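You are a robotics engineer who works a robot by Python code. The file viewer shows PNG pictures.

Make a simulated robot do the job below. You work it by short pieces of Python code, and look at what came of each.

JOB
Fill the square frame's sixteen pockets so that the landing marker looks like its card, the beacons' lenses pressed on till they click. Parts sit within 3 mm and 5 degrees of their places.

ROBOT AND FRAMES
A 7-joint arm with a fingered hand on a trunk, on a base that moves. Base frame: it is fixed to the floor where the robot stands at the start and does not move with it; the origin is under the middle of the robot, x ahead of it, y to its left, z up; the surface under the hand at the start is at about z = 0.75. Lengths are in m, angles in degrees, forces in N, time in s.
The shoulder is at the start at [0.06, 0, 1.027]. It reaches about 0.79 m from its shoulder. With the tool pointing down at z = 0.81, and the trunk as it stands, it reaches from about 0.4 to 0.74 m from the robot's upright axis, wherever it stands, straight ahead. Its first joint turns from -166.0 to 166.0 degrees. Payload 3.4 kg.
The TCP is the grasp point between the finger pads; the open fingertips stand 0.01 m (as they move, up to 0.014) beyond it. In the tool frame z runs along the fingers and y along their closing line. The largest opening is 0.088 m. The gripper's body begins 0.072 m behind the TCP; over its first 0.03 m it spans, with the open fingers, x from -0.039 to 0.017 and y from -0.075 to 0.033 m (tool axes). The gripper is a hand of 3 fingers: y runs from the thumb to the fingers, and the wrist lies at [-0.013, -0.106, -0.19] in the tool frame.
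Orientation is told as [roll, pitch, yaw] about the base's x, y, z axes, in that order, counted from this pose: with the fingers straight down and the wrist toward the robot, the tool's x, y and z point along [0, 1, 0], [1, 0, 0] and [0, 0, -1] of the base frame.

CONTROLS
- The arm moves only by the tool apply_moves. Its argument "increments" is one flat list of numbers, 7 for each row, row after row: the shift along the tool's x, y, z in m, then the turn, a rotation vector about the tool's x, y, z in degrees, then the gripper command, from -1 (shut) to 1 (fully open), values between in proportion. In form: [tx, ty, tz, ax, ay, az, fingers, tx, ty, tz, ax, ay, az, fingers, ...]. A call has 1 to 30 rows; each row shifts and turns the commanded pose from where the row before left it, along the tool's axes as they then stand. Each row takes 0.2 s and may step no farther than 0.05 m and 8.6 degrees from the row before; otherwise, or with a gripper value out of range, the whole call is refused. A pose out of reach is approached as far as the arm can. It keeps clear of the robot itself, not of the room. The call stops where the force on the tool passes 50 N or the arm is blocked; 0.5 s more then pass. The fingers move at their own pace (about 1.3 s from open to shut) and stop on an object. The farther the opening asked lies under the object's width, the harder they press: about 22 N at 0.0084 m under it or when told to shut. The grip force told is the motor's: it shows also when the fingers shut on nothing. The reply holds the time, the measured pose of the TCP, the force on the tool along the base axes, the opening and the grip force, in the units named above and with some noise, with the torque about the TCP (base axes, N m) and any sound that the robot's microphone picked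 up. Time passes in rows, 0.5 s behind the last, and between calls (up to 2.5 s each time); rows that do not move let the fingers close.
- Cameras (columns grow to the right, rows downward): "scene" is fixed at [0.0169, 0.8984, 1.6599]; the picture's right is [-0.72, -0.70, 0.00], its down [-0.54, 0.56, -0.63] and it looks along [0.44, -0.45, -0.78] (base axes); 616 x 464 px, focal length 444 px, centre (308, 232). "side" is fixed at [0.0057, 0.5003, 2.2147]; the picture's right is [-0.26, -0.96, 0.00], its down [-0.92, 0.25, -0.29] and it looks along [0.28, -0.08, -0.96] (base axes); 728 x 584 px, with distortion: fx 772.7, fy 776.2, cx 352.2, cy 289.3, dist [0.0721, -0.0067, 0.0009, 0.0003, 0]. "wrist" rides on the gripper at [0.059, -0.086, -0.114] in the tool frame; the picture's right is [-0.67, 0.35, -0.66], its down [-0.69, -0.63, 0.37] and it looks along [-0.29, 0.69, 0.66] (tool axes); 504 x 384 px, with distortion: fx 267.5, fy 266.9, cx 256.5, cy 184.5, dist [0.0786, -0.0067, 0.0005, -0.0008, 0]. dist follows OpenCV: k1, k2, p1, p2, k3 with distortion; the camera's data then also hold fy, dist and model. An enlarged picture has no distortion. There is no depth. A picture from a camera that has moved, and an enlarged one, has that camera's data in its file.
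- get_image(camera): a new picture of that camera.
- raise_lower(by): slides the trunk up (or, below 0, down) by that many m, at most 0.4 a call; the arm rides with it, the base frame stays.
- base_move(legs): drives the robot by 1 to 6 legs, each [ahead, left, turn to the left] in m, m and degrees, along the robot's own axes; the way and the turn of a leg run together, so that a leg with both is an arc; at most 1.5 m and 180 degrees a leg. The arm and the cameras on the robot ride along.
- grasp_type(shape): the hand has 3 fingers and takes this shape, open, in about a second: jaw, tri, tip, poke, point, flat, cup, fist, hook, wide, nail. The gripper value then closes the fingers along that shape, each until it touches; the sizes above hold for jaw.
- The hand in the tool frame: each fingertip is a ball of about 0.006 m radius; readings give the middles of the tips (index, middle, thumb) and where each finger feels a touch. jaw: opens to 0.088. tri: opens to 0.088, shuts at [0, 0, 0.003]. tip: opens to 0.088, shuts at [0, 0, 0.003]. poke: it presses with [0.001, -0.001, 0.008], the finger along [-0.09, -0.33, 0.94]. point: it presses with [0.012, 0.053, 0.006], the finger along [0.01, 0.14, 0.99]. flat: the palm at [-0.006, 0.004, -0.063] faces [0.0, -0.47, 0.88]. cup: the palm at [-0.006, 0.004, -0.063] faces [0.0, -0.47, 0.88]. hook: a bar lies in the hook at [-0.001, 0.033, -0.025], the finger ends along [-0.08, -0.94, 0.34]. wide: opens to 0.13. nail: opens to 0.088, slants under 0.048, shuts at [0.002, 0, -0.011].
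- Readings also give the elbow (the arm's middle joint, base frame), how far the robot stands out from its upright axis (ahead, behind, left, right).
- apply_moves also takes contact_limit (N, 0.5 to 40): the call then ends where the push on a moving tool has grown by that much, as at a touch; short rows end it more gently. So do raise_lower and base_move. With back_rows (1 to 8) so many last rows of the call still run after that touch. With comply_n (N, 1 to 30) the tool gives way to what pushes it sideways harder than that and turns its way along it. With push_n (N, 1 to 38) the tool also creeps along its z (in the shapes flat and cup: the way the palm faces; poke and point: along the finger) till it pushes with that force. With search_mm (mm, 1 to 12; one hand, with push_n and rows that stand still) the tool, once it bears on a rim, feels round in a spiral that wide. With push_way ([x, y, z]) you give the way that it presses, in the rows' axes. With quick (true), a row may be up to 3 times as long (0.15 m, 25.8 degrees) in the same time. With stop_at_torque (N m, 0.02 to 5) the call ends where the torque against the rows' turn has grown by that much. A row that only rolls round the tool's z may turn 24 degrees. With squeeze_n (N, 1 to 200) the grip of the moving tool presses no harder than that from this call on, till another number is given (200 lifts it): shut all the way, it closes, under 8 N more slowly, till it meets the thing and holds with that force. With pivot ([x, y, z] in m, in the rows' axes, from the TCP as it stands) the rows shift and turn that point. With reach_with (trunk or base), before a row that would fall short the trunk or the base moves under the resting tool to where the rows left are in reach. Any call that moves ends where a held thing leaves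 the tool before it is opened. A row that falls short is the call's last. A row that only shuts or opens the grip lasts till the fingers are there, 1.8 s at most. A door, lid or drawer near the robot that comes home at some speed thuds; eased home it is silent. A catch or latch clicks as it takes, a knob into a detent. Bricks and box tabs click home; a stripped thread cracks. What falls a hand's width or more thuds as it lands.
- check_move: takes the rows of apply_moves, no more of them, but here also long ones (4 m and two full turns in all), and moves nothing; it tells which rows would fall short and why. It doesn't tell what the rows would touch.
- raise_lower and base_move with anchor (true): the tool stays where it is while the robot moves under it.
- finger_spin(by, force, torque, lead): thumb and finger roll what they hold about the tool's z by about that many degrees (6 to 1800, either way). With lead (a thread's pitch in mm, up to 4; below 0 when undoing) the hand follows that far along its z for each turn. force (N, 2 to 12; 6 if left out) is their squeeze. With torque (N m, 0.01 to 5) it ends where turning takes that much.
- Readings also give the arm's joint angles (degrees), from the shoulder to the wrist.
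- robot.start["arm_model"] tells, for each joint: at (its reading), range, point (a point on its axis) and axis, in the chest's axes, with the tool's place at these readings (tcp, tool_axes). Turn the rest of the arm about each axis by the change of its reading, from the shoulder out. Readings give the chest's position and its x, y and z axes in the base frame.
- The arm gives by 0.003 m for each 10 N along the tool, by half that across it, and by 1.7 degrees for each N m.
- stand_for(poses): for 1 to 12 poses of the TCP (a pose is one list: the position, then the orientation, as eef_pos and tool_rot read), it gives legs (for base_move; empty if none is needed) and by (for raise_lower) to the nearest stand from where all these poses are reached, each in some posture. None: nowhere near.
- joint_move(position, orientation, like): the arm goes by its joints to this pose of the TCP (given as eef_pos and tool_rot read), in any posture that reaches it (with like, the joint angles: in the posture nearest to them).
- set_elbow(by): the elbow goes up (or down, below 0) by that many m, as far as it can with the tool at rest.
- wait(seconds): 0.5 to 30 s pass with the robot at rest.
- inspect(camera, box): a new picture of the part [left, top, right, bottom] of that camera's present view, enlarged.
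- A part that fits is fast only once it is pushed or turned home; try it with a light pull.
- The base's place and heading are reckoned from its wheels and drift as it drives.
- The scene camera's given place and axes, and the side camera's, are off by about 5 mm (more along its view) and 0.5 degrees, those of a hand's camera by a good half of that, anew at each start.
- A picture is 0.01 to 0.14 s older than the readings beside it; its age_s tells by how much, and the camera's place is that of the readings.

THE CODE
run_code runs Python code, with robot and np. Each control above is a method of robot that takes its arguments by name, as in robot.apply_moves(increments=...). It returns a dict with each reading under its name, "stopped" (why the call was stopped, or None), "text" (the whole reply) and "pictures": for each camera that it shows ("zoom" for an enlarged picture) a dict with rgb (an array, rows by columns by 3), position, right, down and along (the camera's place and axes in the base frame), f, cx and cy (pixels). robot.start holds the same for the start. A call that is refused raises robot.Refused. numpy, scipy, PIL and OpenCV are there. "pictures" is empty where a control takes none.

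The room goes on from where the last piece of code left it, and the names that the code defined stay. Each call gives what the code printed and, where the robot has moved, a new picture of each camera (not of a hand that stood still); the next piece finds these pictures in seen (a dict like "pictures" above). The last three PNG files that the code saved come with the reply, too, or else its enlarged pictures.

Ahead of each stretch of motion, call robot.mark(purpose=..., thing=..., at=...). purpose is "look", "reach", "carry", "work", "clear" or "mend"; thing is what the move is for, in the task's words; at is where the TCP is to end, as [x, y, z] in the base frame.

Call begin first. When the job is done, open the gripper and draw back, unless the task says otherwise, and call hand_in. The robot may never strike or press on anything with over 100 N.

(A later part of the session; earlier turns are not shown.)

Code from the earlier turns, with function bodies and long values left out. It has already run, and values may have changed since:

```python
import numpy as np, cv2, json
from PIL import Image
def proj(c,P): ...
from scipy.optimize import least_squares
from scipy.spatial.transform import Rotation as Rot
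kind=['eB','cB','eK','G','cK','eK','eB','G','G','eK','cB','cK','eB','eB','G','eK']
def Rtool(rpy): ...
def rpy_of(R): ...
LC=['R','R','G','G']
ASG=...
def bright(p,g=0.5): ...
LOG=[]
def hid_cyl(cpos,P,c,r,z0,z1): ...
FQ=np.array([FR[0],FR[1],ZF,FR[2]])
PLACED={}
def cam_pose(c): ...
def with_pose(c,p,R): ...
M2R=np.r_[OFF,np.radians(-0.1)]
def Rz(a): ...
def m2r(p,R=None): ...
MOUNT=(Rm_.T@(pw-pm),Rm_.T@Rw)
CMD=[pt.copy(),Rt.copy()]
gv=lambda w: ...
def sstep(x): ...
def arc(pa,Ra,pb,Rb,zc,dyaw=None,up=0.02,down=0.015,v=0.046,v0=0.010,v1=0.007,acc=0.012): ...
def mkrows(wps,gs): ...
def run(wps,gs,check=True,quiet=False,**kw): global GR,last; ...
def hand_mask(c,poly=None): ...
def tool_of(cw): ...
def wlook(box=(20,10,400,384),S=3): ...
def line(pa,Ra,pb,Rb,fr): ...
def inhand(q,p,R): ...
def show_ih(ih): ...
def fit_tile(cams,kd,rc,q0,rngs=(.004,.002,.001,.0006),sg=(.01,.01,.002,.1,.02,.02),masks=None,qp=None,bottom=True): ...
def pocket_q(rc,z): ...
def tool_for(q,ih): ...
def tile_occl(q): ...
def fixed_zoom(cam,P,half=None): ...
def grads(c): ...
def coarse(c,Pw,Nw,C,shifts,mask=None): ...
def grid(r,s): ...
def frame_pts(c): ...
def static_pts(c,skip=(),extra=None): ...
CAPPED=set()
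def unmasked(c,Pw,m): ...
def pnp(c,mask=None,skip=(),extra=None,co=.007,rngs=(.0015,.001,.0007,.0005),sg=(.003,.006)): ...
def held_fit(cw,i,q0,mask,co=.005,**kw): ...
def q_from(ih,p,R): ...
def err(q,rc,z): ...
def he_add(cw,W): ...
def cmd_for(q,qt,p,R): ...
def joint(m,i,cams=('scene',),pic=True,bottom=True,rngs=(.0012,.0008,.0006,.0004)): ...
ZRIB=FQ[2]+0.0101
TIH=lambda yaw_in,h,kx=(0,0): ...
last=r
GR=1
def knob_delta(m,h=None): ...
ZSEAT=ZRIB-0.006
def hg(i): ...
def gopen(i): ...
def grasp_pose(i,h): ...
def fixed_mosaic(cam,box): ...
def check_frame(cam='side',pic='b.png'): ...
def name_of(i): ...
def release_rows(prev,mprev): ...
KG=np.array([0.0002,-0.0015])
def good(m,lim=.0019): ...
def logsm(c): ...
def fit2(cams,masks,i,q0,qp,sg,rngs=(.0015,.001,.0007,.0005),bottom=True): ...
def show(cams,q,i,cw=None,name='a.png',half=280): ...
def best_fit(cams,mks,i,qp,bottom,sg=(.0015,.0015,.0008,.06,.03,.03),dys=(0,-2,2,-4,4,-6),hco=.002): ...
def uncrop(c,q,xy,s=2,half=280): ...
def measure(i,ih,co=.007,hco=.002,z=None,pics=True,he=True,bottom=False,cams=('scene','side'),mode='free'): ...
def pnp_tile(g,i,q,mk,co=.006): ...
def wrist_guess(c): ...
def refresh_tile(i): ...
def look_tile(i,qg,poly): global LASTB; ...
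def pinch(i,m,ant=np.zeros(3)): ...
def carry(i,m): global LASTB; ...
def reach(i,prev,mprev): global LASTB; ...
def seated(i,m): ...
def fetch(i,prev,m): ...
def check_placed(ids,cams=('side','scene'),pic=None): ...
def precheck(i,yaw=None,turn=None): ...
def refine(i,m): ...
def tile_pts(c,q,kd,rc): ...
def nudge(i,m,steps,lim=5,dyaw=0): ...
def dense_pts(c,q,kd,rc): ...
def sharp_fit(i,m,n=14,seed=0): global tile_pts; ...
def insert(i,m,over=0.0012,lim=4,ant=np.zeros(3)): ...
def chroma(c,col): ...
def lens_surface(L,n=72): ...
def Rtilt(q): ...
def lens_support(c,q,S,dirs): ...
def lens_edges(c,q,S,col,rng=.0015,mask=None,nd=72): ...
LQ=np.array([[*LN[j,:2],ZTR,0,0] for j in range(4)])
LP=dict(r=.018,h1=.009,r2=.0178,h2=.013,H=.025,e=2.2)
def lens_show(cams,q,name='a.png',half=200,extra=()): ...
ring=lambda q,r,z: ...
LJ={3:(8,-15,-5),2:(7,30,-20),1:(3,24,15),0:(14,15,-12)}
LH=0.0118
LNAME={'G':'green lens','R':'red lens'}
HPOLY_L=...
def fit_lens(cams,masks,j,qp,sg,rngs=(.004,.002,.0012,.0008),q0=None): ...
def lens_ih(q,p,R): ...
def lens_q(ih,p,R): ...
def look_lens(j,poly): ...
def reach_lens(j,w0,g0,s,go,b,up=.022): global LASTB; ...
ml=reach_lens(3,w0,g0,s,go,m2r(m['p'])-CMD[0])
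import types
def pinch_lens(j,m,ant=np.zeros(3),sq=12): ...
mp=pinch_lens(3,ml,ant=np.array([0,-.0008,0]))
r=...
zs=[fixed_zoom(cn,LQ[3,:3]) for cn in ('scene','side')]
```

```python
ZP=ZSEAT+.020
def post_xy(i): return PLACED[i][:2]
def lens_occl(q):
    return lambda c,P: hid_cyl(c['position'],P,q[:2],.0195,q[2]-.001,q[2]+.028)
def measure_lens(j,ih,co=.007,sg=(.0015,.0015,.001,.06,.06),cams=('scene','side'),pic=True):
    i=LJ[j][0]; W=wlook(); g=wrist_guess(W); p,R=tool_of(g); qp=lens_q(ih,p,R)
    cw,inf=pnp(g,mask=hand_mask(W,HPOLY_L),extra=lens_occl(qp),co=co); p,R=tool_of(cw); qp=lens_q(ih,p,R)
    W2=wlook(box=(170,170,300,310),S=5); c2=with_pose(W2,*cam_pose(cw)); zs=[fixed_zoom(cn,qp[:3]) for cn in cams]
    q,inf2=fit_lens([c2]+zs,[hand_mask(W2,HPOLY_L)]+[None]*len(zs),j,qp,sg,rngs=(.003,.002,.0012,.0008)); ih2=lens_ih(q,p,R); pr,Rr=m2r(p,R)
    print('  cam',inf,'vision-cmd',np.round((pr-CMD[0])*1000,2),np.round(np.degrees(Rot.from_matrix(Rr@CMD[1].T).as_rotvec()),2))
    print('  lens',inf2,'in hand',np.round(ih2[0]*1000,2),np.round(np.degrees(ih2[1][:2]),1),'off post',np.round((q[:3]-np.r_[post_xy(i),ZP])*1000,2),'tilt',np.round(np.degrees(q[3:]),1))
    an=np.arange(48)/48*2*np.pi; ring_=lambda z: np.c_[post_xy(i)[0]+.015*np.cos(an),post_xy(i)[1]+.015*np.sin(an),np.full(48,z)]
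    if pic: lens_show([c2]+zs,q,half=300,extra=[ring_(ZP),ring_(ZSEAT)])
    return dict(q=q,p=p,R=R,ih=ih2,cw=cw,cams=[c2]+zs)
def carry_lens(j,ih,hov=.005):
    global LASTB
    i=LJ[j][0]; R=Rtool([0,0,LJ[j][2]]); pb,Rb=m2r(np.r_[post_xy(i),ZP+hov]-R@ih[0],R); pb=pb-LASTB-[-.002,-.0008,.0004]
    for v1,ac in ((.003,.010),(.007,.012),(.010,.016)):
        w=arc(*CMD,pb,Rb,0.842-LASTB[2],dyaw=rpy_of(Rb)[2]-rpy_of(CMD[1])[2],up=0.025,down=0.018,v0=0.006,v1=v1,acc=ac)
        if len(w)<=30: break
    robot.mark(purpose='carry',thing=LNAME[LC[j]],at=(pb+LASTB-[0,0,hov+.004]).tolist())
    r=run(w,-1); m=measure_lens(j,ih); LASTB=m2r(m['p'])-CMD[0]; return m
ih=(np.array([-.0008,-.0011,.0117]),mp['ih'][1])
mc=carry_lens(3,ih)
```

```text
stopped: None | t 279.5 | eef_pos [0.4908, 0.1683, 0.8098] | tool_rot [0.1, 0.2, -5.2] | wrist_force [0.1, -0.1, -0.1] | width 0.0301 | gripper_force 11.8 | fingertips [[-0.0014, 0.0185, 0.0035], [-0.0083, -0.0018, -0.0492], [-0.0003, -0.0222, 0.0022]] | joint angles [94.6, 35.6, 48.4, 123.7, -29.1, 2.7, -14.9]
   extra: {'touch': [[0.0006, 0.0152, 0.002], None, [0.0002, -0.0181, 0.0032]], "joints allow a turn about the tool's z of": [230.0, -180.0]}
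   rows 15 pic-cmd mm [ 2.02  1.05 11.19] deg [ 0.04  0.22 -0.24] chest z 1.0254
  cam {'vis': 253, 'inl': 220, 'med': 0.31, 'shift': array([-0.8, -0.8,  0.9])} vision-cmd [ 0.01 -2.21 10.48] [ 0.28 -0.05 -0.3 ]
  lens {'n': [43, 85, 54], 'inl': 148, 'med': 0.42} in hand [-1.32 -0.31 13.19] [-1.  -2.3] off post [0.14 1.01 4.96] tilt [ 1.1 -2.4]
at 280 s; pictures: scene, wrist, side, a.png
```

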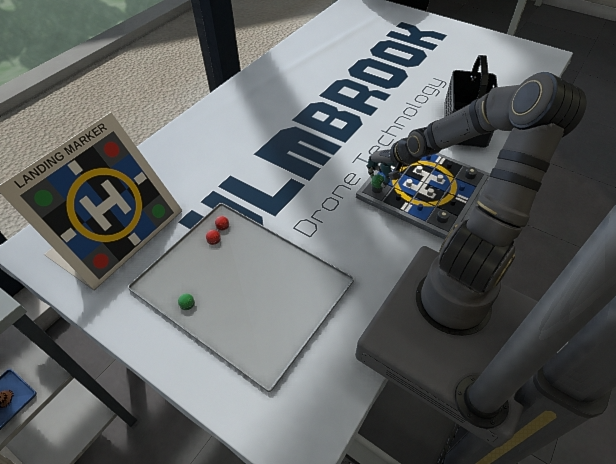

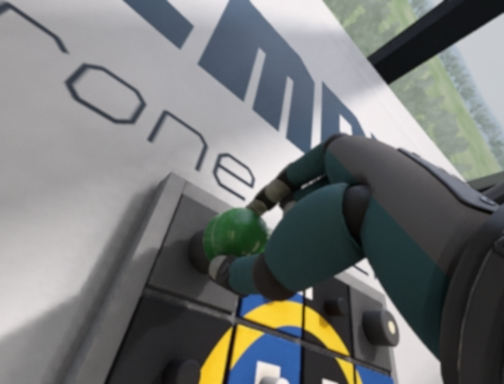

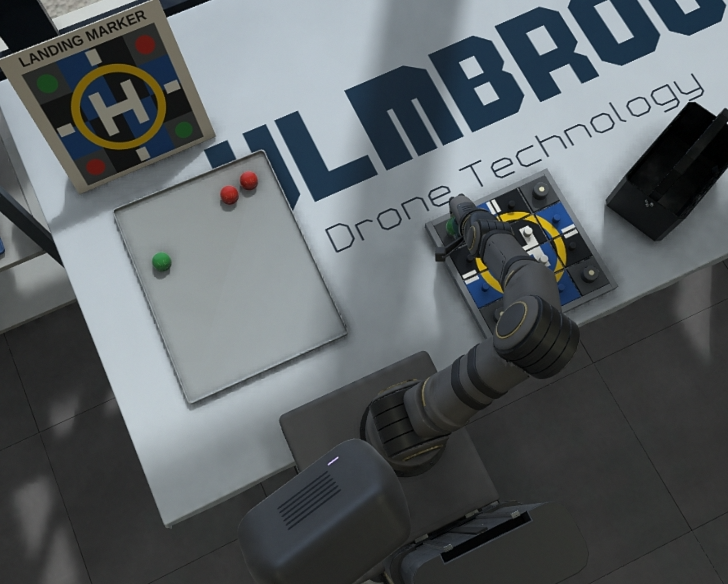

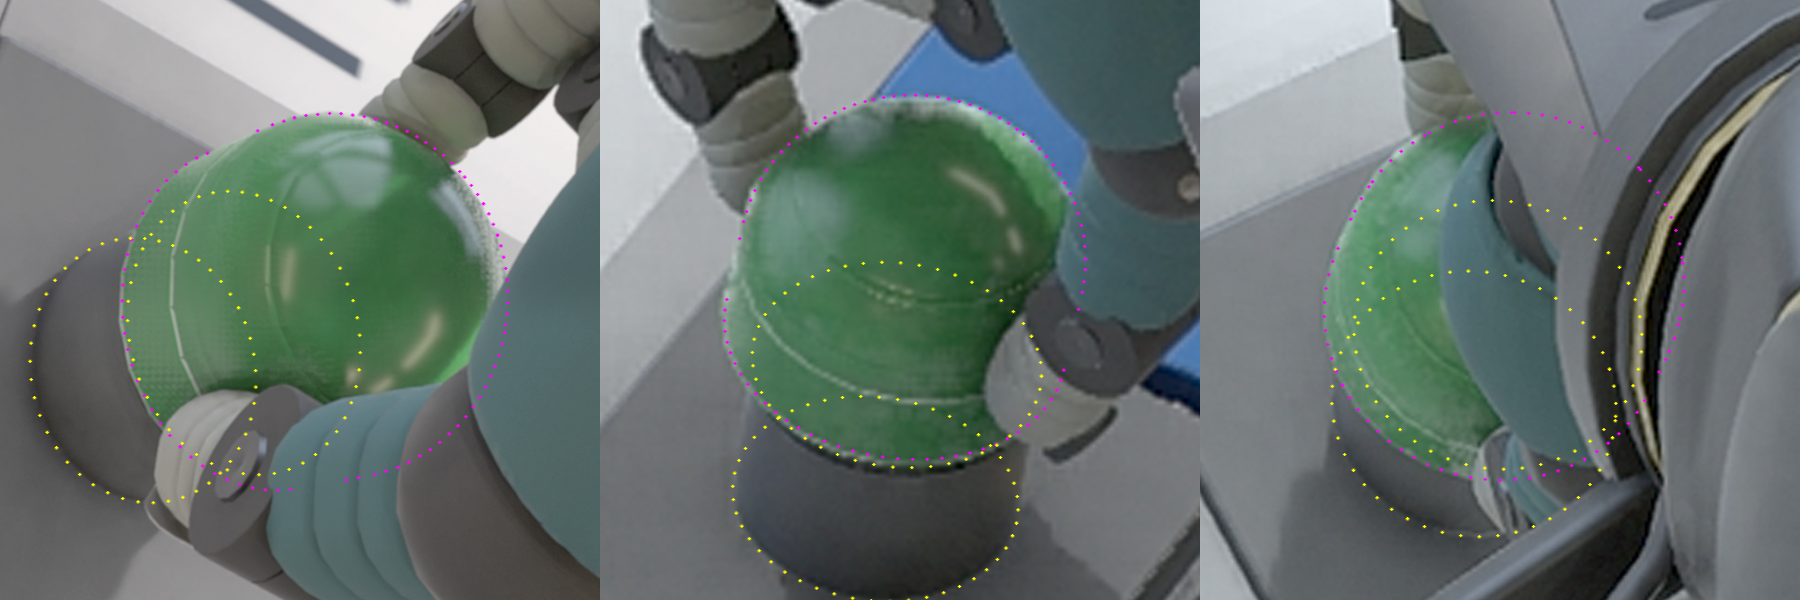

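```python
def rim_pts(c,q,h,r,rng=.0012,mask=None,nd=90):
    an=np.arange(nd)/nd*2*np.pi; Nn=np.c_[np.cos(an),np.sin(an),0*an]@Rtilt(q).T; P=q[:3]+Nn*r+Rtilt(q)[:,2]*h
    v=c['position']-P; v/=np.linalg.norm(v,axis=1)[:,None]; vh=v*[1,1,0]; vh/=np.linalg.norm(vh,axis=1)[:,None]; ok=(vh*Nn).sum(1)>.15
    p=proj(c,P); t=np.roll(p,-1,0)-np.roll(p,1,0); t/=np.linalg.norm(t,axis=1)[:,None]; n=np.c_[t[:,1],-t[:,0]]
    sc=c['f']/np.dot(q[:3]-c['position'],c['along']); K=max(5,int(rng*sc*2)); ss=np.arange(-K-6,K+7)*.5
    g=(p[:,None]+ss[None,:,None]*n[:,None]-.5).astype(np.float32); im=c['rgb'].astype(np.float32); im=cv2.GaussianBlur(im.min(2),(0,0),.6)
    pr=sum(cv2.remap(im,g[...,0]+np.float32(k)*t[:,:1].astype(np.float32),g[...,1]+np.float32(k)*t[:,1:].astype(np.float32),cv2.INTER_LINEAR) for k in(-1.5,0,1.5))/3
    ch=cv2.remap(chroma(c,c['col']),g[...,0],g[...,1],cv2.INTER_LINEAR)
    rd=pr[:,5:-5]-np.maximum(pr[:,:-10],pr[:,10:]); j=np.clip(rd.argmax(1),1,rd.shape[1]-2); ii=np.arange(nd); a,b,e=rd[ii,j-1],rd[ii,j],rd[ii,j+1]
    u=p+n*(ss[5:-5][j]+.5*np.clip(.5*(a-e)/np.minimum(a-2*b+e,-1e-6),-1,1))[:,None]
    ok&=(b>4)&(np.minimum(ch[ii,j],ch[ii,j+10])>.08)
    return an[ok],u[ok],n[ok]
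def fit_lens2(cams,masks,j,qp,sg,q0=None,free=False,rngs=(.0015,.001,.0008)):
    S=lens_surface(LP); S2=lens_surface(LP,60); q=np.array(qp if q0 is None else q0,float); sg=np.array(sg); hr=np.array(RIM)
    for c in cams: c['col']=LC[j]
    for rng in rngs:
        ob=[(c,*lens_edges(c,q,S,LC[j],rng,mk,nd=120)) for c,mk in zip(cams,masks)]; rb=[(c,*rim_pts(c,q,*hr,rng)) for c in cams]; fs=.7
        def e_(x):
            q=x[:5]; h,r=x[5:]; R=Rtilt(q)
            return np.concatenate([(lens_support(c,q,S2,n)-(u*n).sum(1))*.6 for c,u,n in ob if len(u)]+[((proj(c,q[:3]+np.c_[r*np.cos(a),r*np.sin(a),h+0*a]@R.T)-u)*n).sum(1) for c,a,u,n in rb if len(u)])
        s=least_squares(lambda x: np.r_[(lambda e:np.sign(e)*fs*np.sqrt(np.log1p((e/fs)**2)))(e_(x)),(x[:5]-qp)/sg*1.5,(x[5:]-RIM)/(.001 if free else 1e-5)],np.r_[q,hr],x_scale=[.001]*3+[.02]*2+[.001]*2); q=s.x[:5]; hr=s.x[5:]
    e=e_(s.x); return q,dict(n=[len(o[1]) for o in ob],rim=[len(o[1]) for o in rb],inl=int((np.abs(e)<1).sum()),med=round(float(np.median(np.abs(e))),2),hr=np.round(hr*1000,2))
RIM=np.array([.009,.0175])
def offp(q,j): return np.round(np.r_[(q[:3]-np.r_[post_xy(LJ[j][0]),ZP])*1000,np.degrees(q[3:])],2)
cs=mc['cams']; mk=[hand_mask(cs[0],HPOLY_L),None,None]
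for sgt in (1e-4,.06):
    for free in (False,True):
        q,inf=fit_lens2(cs,mk,3,np.r_[mc['q'][:3],0,0],(.002,.002,.002,sgt,sgt),q0=mc['q'],free=free); print(offp(q,3),inf)
an=np.arange(60)/60*2*np.pi; h,r=inf['hr']/1000
lens_show(cs,q,half=300,extra=[q[:3]+np.c_[r*np.cos(an),r*np.sin(an),h+0*an]@Rtilt(q).T])
```

```text
[-0.36  0.92  4.95 -0.   -0.  ] {'n': [43, 83, 54], 'rim': [20, 23, 17], 'inl': 191, 'med': 0.43, 'hr': array([ 9. , 17.5])}
[-0.53  0.98  5.28  0.   -0.  ] {'n': [42, 81, 54], 'rim': [20, 24, 17], 'inl': 200, 'med': 0.4, 'hr': array([ 7.98, 17.24])}
[ 0.4   0.89  5.23 -0.14 -5.08] {'n': [44, 83, 54], 'rim': [19, 24, 17], 'inl': 229, 'med': 0.29, 'hr': array([ 9. , 17.5])}
[ 0.34  0.97  5.11  0.86 -4.36] {'n': [44, 84, 54], 'rim': [19, 22, 17], 'inl': 228, 'med': 0.25, 'hr': array([ 8.82, 17.63])}
at 280 s; pictures: a.png
```

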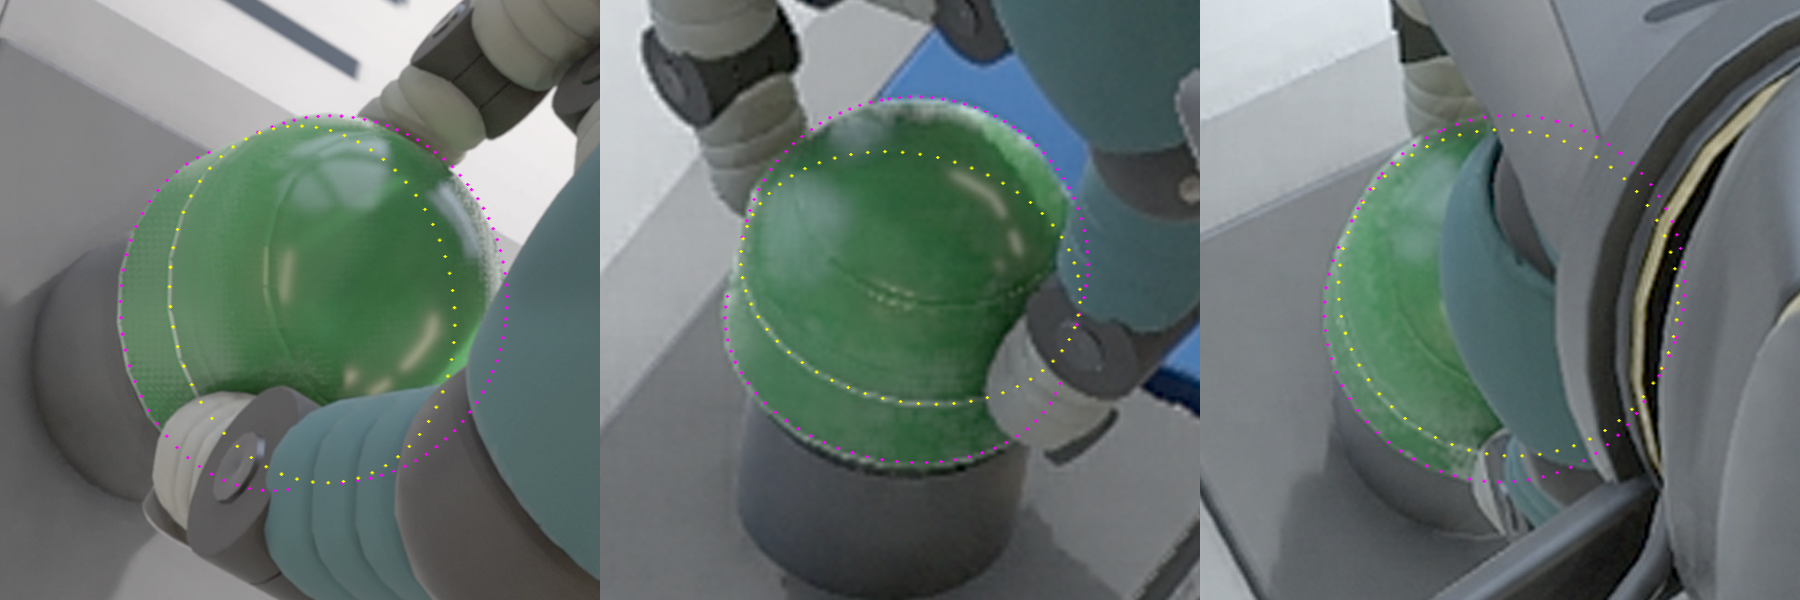

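```python
cp=mp['cw']; mkp=[hand_mask(cp,HPOLY_L)]
for sgt in (1e-4,.08):
    q1,inf=fit_lens2([cp],mkp,3,mp['q']*[1,1,1,0,0],(.002,.002,.002,sgt,sgt)); ih1=lens_ih(q1,mp['p'],mp['R']); print('tray',np.round(ih1[0]*1000,2),np.round(np.degrees(ih1[1][:2]),1),np.round(np.degrees(q1[3:]),1),inf)
    q2,inf=fit_lens2(cs[:1],mk[:1],3,mc['q']*[1,1,1,0,0],(.002,.002,.002,sgt,sgt),q0=q); ih2=lens_ih(q2,mc['p'],mc['R']); print('hover',np.round(ih2[0]*1000,2),np.round(np.degrees(ih2[1][:2]),1),offp(q2,3),inf)
    q3,inf=fit_lens2(cs[1:],mk[1:],3,mc['q']*[1,1,1,0,0],(.002,.002,.002,sgt,sgt),q0=q); print('fixed',offp(q3,3),inf)
# same crop in the hand's frame for both
def handcrop(c,p,R,half=400,s=9000):
    cc=with_pose(c,MOUNT[0],MOUNT[1]); u0=proj(cc,[[0,0,.006]])[0]; k=s/c['f']*.25
    M=np.array([[k,0,half-k*u0[0]],[0,k,half-k*u0[1]]]); return cv2.warpAffine(bright(c,.6),M,(2*half,2*half),flags=cv2.INTER_CUBIC)
A=handcrop(cp,0,0); B=handcrop(cs[0],0,0)
Image.fromarray(np.hstack([A,B,np.dstack([A[...,0],B[...,0],B[...,0]])])).save('a.png')
```

```text
tray [-1.66 -1.02 12.13] [-0.2 -0.1] [-0. -0.] {'n': [42], 'rim': [18], 'inl': 51, 'med': 0.49, 'hr': array([ 9. , 17.5])}
hover [-1.59 -0.58 13.46] [0.3 0. ] [-0.16  0.77  4.69 -0.   -0.  ] {'n': [44], 'rim': [20], 'inl': 42, 'med': 0.77, 'hr': array([ 9. , 17.5])}
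fixed [-0.45  1.05  4.96 -0.   -0.  ] {'n': [84, 55], 'rim': [23, 17], 'inl': 158, 'med': 0.32, 'hr': array([ 9. , 17.5])}
tray [-1.61 -0.81 11.69] [ 0.1 -2. ] [-0.7 -1.8] {'n': [43], 'rim': [19], 'inl': 59, 'med': 0.21, 'hr': array([ 9. , 17.5])}
hover [-1.46  0.04 12.83] [ 0.1 -5.5] [ 0.47  0.84  5.32 -0.3  -5.52] {'n': [44], 'rim': [19], 'inl': 60, 'med': 0.28, 'hr': array([ 9. , 17.5])}
fixed [ 0.32  1.1   5.07  0.45 -4.56] {'n': [86, 54], 'rim': [24, 17], 'inl': 173, 'med': 0.18, 'hr': array([ 9. , 17.5])}
at 280 s; pictures: none, as the robot has not moved
```

```python
def measure_lens(j,ih,co=.007,sg=(.0015,.0015,.0015,.08,.08),cams=('scene','side'),pic=True,qp_=None):
    i=LJ[j][0]; W=wlook(); g=wrist_guess(W); p,R=tool_of(g); qp=lens_q(ih,p,R)
    cw,inf=pnp(g,mask=hand_mask(W,HPOLY_L),extra=lens_occl(qp),co=co); p,R=tool_of(cw); qp=lens_q(ih,p,R) if qp_ is None else qp_
    W2=wlook(box=(170,170,300,310),S=5); c2=with_pose(W2,*cam_pose(cw)); cs=[c2]+[fixed_zoom(cn,qp[:3]) for cn in cams]; mks=[hand_mask(W2,HPOLY_L)]+[None]*len(cams)
    q,inf2=fit_lens(cs,mks,j,qp,np.array(sg)*[2,2,2,1,1],rngs=(.004,.003,.002,.0012)); q,inf2=fit_lens2(cs,mks,j,qp,np.array(sg)*[2,2,2,1,1],q0=q,rngs=(.002,.0012,.0008,.0008)); ih2=lens_ih(q,p,R); pr,Rr=m2r(p,R)
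    print('  cam',inf,'vision-cmd',np.round((pr-CMD[0])*1000,2),np.round(np.degrees(Rot.from_matrix(Rr@CMD[1].T).as_rotvec()),2))
    print('  lens',inf2,'in hand',np.round(ih2[0]*1000,2),np.round(np.degrees(ih2[1][:2]),1),'off post',offp(q,j))
    an=np.arange(48)/48*2*np.pi; ring_=lambda z: np.c_[post_xy(i)[0]+.015*np.cos(an),post_xy(i)[1]+.015*np.sin(an),np.full(48,z)]
    if pic: lens_show(cs,q,half=300,extra=[q[:3]+np.c_[RIM[1]*np.cos(an),RIM[1]*np.sin(an),RIM[0]+0*an]@Rtilt(q).T,ring_(ZSEAT)])
    return dict(q=q,p=p,R=R,ih=ih2,cw=cw,cams=cs)
def lens_cmd(j,m,depth,gain=.8,ant=np.zeros(3)):
    """commanded pose that levels the lens and puts its mouth 'depth' under the post's top"""
    q=m['q']; dR=Rot.from_rotvec([-q[3]*gain,-q[4]*gain,0]).as_matrix(); tgt=np.r_[post_xy(LJ[j][0]),ZP-depth]
    pn=tgt+dR@(m['p']-q[:3]); d=m2r(pn)-m2r(m['p']); dRr=Rz(-M2R[3])@dR@Rz(M2R[3])
    return CMD[0]+d-ant,dRr@CMD[1]
def lower_lens(j,m,depths=(-.003,-.001,.002,.005,.008,.011),lim=5,gain=.8,ant=np.array([.0002,.0001,0])):
    w=[lens_cmd(j,m,d,gain,ant) for d in depths]; b0=m2r(m['p'])-CMD[0]
    r=run(w,-1,contact_limit=lim)
    if r['stopped']: CMD[:]=[w[-1][0].copy(),w[-1][1]]
    m2=measure_lens(j,m['ih'],co=.003)
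    if r['stopped']: CMD[0][2]=max(w[-1][0][2],m2r(m2['p'])[2]-b0[2]-.0005)
    return m2
mc['q']=np.r_[post_xy(8)+[.00035,.00095],ZP+.0051,np.radians([.3,-4.7])]; mc['ih']=lens_ih(mc['q'],mc['p'],mc['R'])
robot.mark(purpose='carry',thing=LNAME['G'],at=(m2r(np.r_[post_xy(8),ZP+.005])).tolist())
md=lower_lens(3,mc); print(last['text'])
```

```text
stopped: stopped in row 6: the force on the tool changed by as much as was asked; the commanded pose now lies on the row's line, as far along as the tool got | t 281.6 | eef_pos [0.4906, 0.1668, 0.7978] | tool_rot [-0.5, 3.9, -5.3] | wrist_force [0.4, 0.2, 3.1] | width 0.0292 | gripper_force 12.1 | fingertips [[0.0005, 0.02, 0.0032], [-0.0083, -0.0018, -0.0492], [-0.0006, -0.0228, 0.002]] | joint angles [87.4, 35.7, 42.2, 121.1, -29.1, 4.9, -13.1]
   extra: {'touch': [[0.0008, 0.0167, 0.0026], None, [-0.0001, -0.0186, 0.0026]], "joints allow a turn about the tool's z of": [220.0, -180.0], 'heard': 'snap', 'stopped in row 6': "the force on the tool changed by as much as was asked; the commanded pose now lies on the row's line, as far along as the tool got"}
   rows 6 pic-cmd mm [ 0.51 -0.03 13.77] deg [-0.11  0.23 -0.23] chest z 1.0253
  cam {'vis': 235, 'inl': 206, 'med': 0.29, 'shift': array([ 0.2, -0.3, -0.4])} vision-cmd [-0.39 -2.55 12.26] [ 0.18  0.1  -0.41]
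  lens {'n': [43, 84, 47], 'rim': [22, 26, 15], 'inl': 215, 'med': 0.29, 'hr': array([ 9. , 17.5])} in hand [-0.67  0.18 13.16] [-1.8 -3.1] off post [-0.3   0.21 -9.35  1.46  0.59]
t: 281.6
eef_pos: [0.4906, 0.1668, 0.7978]
tool_rot: [-0.5, 3.9, -5.3]
wrist_force: [0.4, 0.2, 3.1]
torque: [0.0, 0.04, 0.01]
width: 0.0292
gripper_force: 12.1
shape: tip
fingertips: [[0.0005, 0.02, 0.0032], [-0.0083, -0.0018, -0.0492], [-0.0006, -0.0228, 0.002]]
touch: [[0.0008, 0.0167, 0.0026], -, [-0.0001, -0.0186, 0.0026]]
joint angles: [87.4, 35.7, 42.2, 121.1, -29.1, 4.9, -13.1]
elbow: [0.1923, 0.2161, 1.2218]
joints allow a turn about the tool's z of: [220.0, -180.0]
trunk travel left (down, up): [-0.5, 0.09]
robot x, y, heading: [0.0742, 0.3675, 9.7]
stands out: [0.42, 0.25, 0.265, 0.315]
chest position: [0.072, 0.3695, 1.0253]
chest axes: [[0.9852, 0.1713, 0.0006], [-0.1713, 0.9852, -0.0001], [-0.0006, 0.0, 1.0]]
heard: snap
stopped in row 6: the force on the tool changed by as much as was asked; the commanded pose now lies on the row's line, as far along as the tool got
at 282 s; pictures: scene, wrist, side, a.png
```

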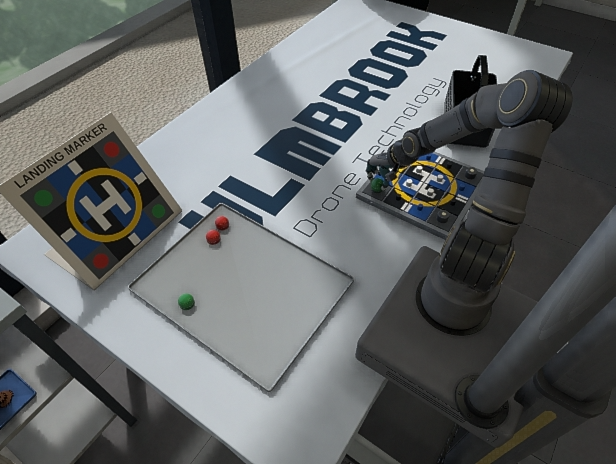

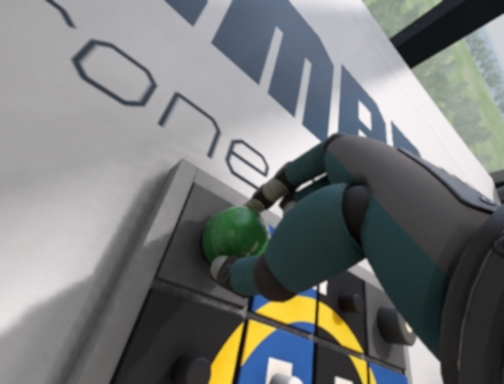

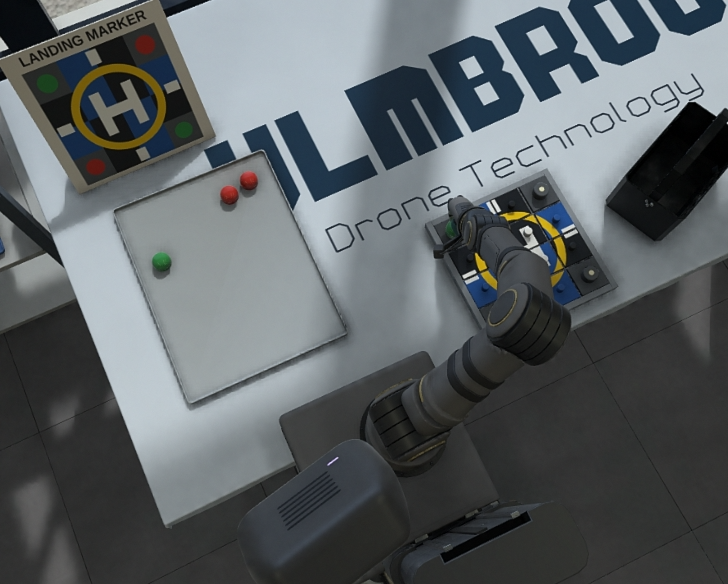

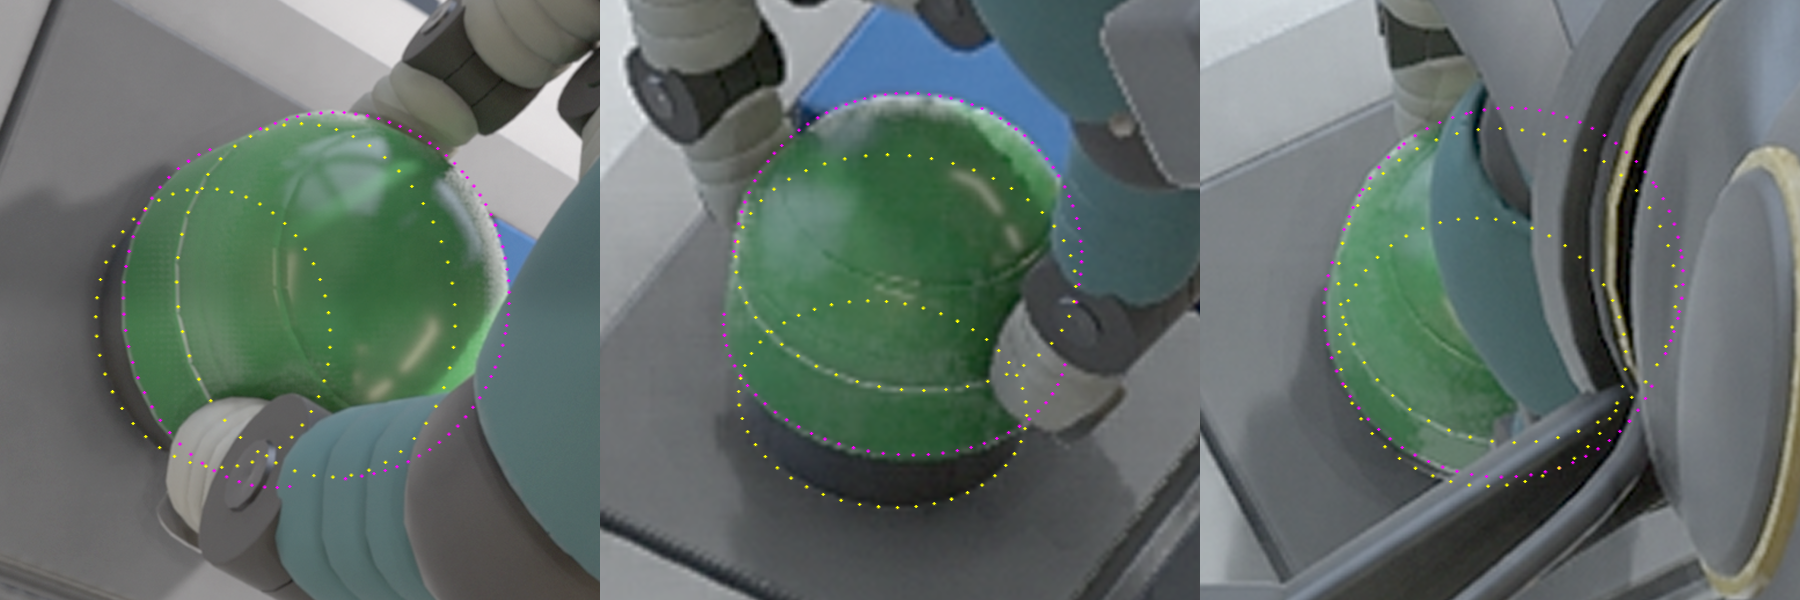

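```python
def pull_lens(j,m,up=.0034):
    i=LJ[j][0]; before=fixed_zoom('scene',np.r_[post_xy(i),ZP-.009]); robot.mark(purpose='work',thing=LNAME[LC[j]],at=(m2r(m['p'])+[0,0,.002]).tolist())
    r=run([(CMD[0]+[0,0,up],CMD[1])],-1); m2=measure_lens(j,m['ih'],co=.002,pic=False); after=fixed_zoom('scene',np.r_[post_xy(i),ZP-.009])
    def crop(c):
        u0=proj(c,[np.r_[post_xy(i),ZSEAT+.008]])[0]; k=450/(.05*c['f']/np.linalg.norm(c['position']-PLACED[i][:3]))
        return cv2.warpAffine(bright(c,.6),np.array([[k,0,400-k*u0[0]],[0,k,400-k*u0[1]]]),(800,800),flags=cv2.INTER_CUBIC)
    Image.fromarray(np.hstack([crop(before),crop(after)])).save('a.png')
    CAPPED.add(i); zs=[fixed_zoom(cn,PLACED[i][:3]) for cn in ('scene','side')]
    dz=m2['q'][2]-m['q'][2]; res_=[]
    for z0 in (0,dz):
        q0=PLACED[i]+np.r_[0,0,z0,0,0,0]; P,N,C,K=tile_pts(m2['cw'],q0,kind[i],ASG[i]); 
        q,inf=fit_tile(zs,kind[i],ASG[i],q0,rngs=(.001,.0006),sg=(.0003,.0003,.002,.01,.01,.01),bottom=False,masks=None); print('  lens up',round(dz*1000,2),'tile from',round(z0*1000,1),err(q,ASG[i],ZSEAT),inf['n'],inf['inl'])
    return m2
mu=pull_lens(3,md)
```

```text
stopped: None | t 282.3 | eef_pos [0.4894, 0.1667, 0.7995] | tool_rot [-0.5, 3.9, -5.3] | wrist_force [-1.5, -0.1, -1.0] | width 0.0278 | gripper_force 12.3 | fingertips [[-0.0003, 0.0198, 0.003], [-0.0083, -0.0018, -0.0492], [0.0, -0.0223, 0.0036]] | joint angles [88.2, 35.5, 43.0, 121.3, -29.0, 5.3, -13.3]
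   extra: {'touch': [[-0.0001, 0.0167, 0.0028], None, [-0.0004, -0.0179, 0.0031]], "joints allow a turn about the tool's z of": [20.0, -180.0]}
   rows 1 pic-cmd mm [ 0.62  0.03 10.55] deg [-0.08  0.23 -0.31] chest z 1.0253
  cam {'vis': 235, 'inl': 208, 'med': 0.24, 'shift': array([ 0.3, -0.2, -0.3])} vision-cmd [-0.92 -2.73  9.3 ] [ 0.04  0.21 -0.4 ]
  lens {'n': [45, 84, 47], 'rim': [21, 27, 15], 'inl': 219, 'med': 0.24, 'hr': array([ 9. , 17.5])} in hand [-0.92  0.22 13.37] [-1.9 -4.2] off post [-0.85 -0.25 -7.83  1.3  -0.42]
  lens up 1.52 tile from 0 [-0.82  1.42  2.87  0.58 -0.17  0.57] [73, 39] 100
  lens up 1.52 tile from 1.5 [-0.02 -0.53  1.53  0.09 -0.28 -0.32] [85, 55] 119
at 282 s; pictures: scene, wrist, side, a.png
```

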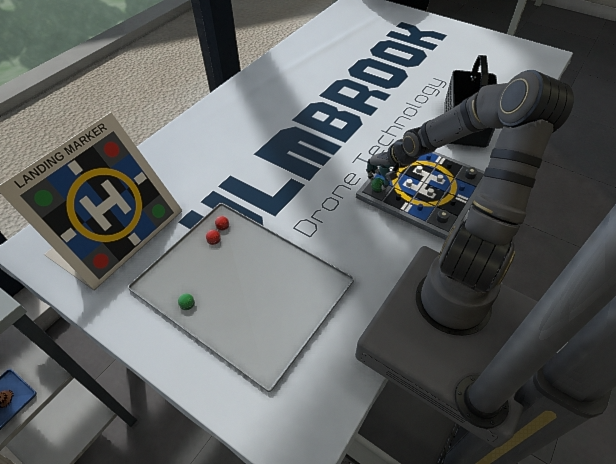

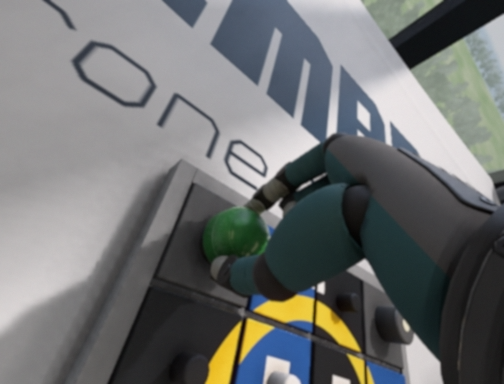

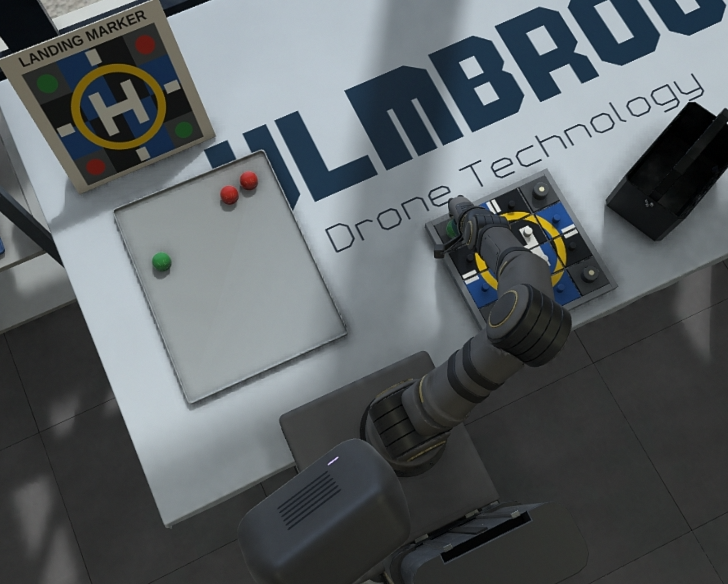

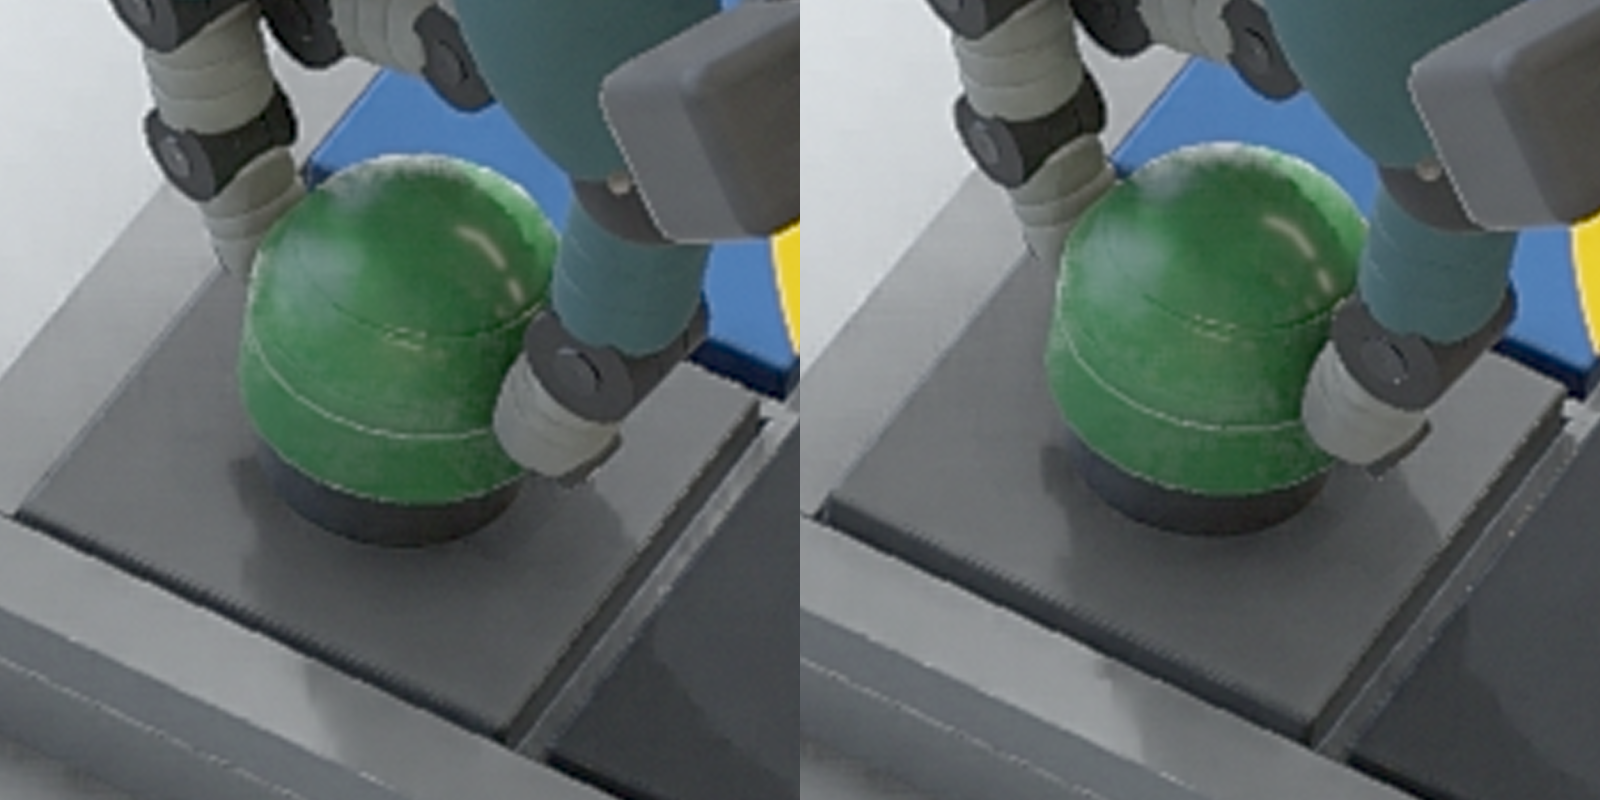

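```python
def next_lens(j,down=.0027,b=np.array([.0005,-.0027,.0098])):
    s=(CMD[0]-[0,0,down],CMD[1]); go=gv(.052)
    return reach_lens(j,[s,s],[-1,go],s,go,b,up=.030)
ml=next_lens(2); print(last['text']); check_placed([8])
```

```text
stopped: None | t 288.7 | eef_pos [0.5822, 0.7401, 0.7699] | tool_rot [0.1, 0.2, 30.0] | wrist_force [1.0, 0.0, -0.4] | width 0.0524 | gripper_force 0.1 | fingertips [[-0.0002, 0.032, 0.0036], [-0.0075, -0.0042, -0.04], [-0.0003, -0.033, 0.0036]] | joint angles [-25.9, 53.0, 4.6, 82.3, -45.0, 11.3, 49.2]
   extra: {"joints allow a turn about the tool's z of": [70.0, -80.0]}
   rows 22 pic-cmd mm [ 3.11  1.31 10.71] deg [-0.2   0.27 -0.04] chest z 1.0276
  lens {'n': [51], 'inl': 36, 'med': 0.44} seen off [-1.13  0.14 -0.1 ] in hand [-0.41 -1.36 16.28] vision-cmd [ 1.95 -1.88  9.77]
t: 288.7
eef_pos: [0.5822, 0.7401, 0.7699]
tool_rot: [0.1, 0.2, 30.0]
wrist_force: [1.0, 0.0, -0.4]
torque: [0.03, -0.01, 0.02]
width: 0.0524
gripper_force: 0.1
shape: tip
fingertips: [[-0.0002, 0.032, 0.0036], [-0.0075, -0.0042, -0.04], [-0.0003, -0.033, 0.0036]]
joint angles: [-25.9, 53.0, 4.6, 82.3, -45.0, 11.3, 49.2]
elbow: [0.3164, 0.5104, 1.1577]
joints allow a turn about the tool's z of: [70.0, -80.0]
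trunk travel left (down, up): [-0.5, 0.09]
robot x, y, heading: [0.0742, 0.3675, 9.7]
stands out: [0.611, 0.25, 0.317, 0.258]
chest position: [0.0733, 0.3697, 1.0276]
chest axes: [[0.9852, 0.1713, 0.0], [-0.1713, 0.9852, -0.001], [-0.0002, 0.001, 1.0]]
  placed 8 (0, 0) [ 0.12  0.22  0.8  -0.32 -0.16 -0.82] [81, 6] 82
at 289 s; pictures: scene, wrist, side, a.png
```

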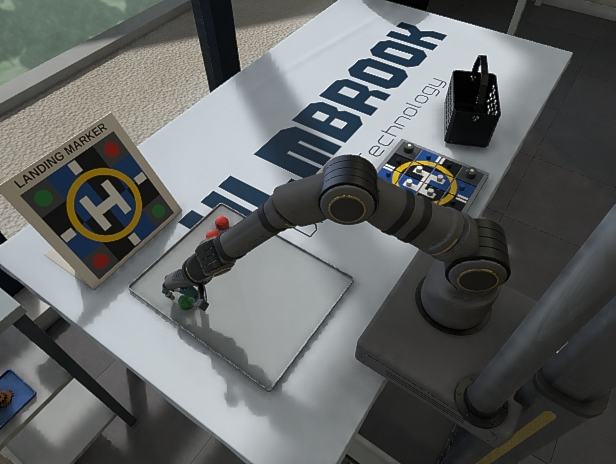

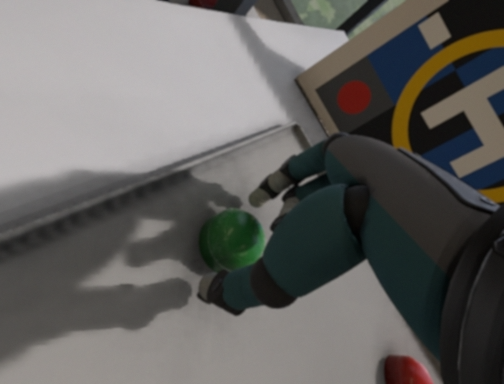

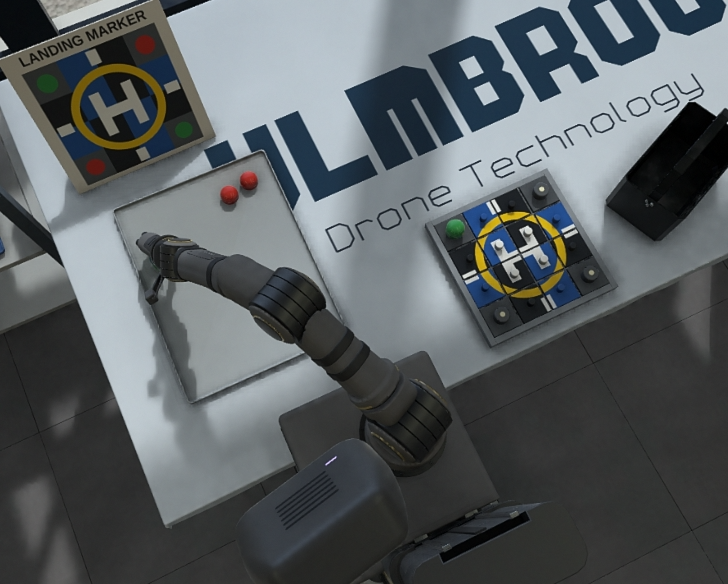

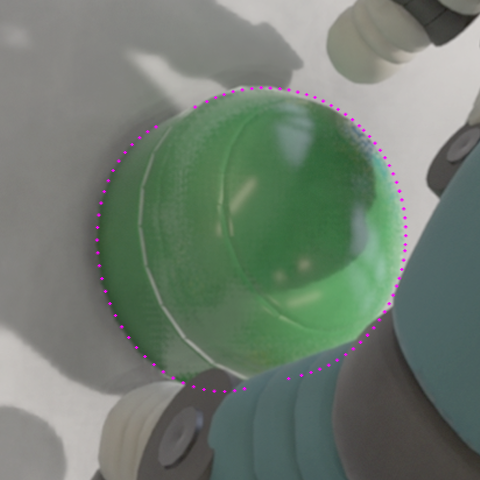

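```python
LH=.0109
def pinch_lens(j,m,ant=np.zeros(3),sq=12):
    d=CMD[1]@(m['ih'][0]-[KG[0],KG[1],LH]); pb=CMD[0]+d-ant
    w=[(CMD[0]+(d-ant)*[1,1,.65],CMD[1]),(pb,CMD[1]),(pb,CMD[1])]
    r=run(w,[GR,GR,-1],squeeze_n=sq)
    p,R=m['p']+Rz(M2R[3])@d,m['R']; W=wlook(box=(170,170,300,310),S=5); cw=with_pose(W,p+R@MOUNT[0],R@MOUNT[1]); mk=hand_mask(W,HPOLY_L)
    q,inf=fit_lens([cw],[mk],j,LQ[j],(.002,.002,.0008,.01,.01)); q,inf=fit_lens2([cw],[mk],j,LQ[j],(.003,.003,.002,.06,.06),q0=q); ih=lens_ih(q,p,R)
    an=np.arange(48)/48*2*np.pi
    print('  pinched',inf,'in hand',np.round(ih[0]*1000,2),np.round(np.degrees(ih[1][:2]),2)); lens_show([cw],q,half=300,extra=[q[:3]+np.c_[RIM[1]*np.cos(an),RIM[1]*np.sin(an),RIM[0]+0*an]@Rtilt(q).T])
    return dict(q=q,p=p,R=R,ih=ih,cw=cw)
robot.mark(purpose='reach',thing=LNAME['G'],at=(m2r(LQ[2,:3])+[0,0,LH]).tolist())
mp=pinch_lens(2,ml)
```

```text
stopped: None | t 291.1 | eef_pos [0.5853, 0.7383, 0.765] | tool_rot [0.1, 0.2, 29.9] | wrist_force [0.0, 0.1, 0.2] | width 0.0306 | gripper_force 11.8 | fingertips [[-0.001, 0.0199, 0.003], [-0.0071, -0.0033, -0.0457], [0.0011, -0.0207, 0.0021]] | joint angles [-26.1, 53.7, 4.0, 82.1, -45.1, 10.6, 49.4]
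   extra: {'touch': [[-0.0002, 0.017, 0.0025], None, [0.0015, -0.0182, 0.0009]], "joints allow a turn about the tool's z of": [70.0, -80.0]}
   rows 3 pic-cmd mm [ 2.    0.69 10.65] deg [ 0.03  0.11 -0.07] chest z 1.0276
  pinched {'n': [46], 'rim': [22], 'inl': 55, 'med': 0.46, 'hr': array([ 9. , 17.5])} in hand [ 1.57 -0.16 10.83] [-0.57  2.68]
at 291 s; pictures: scene, wrist, side, a.png
```

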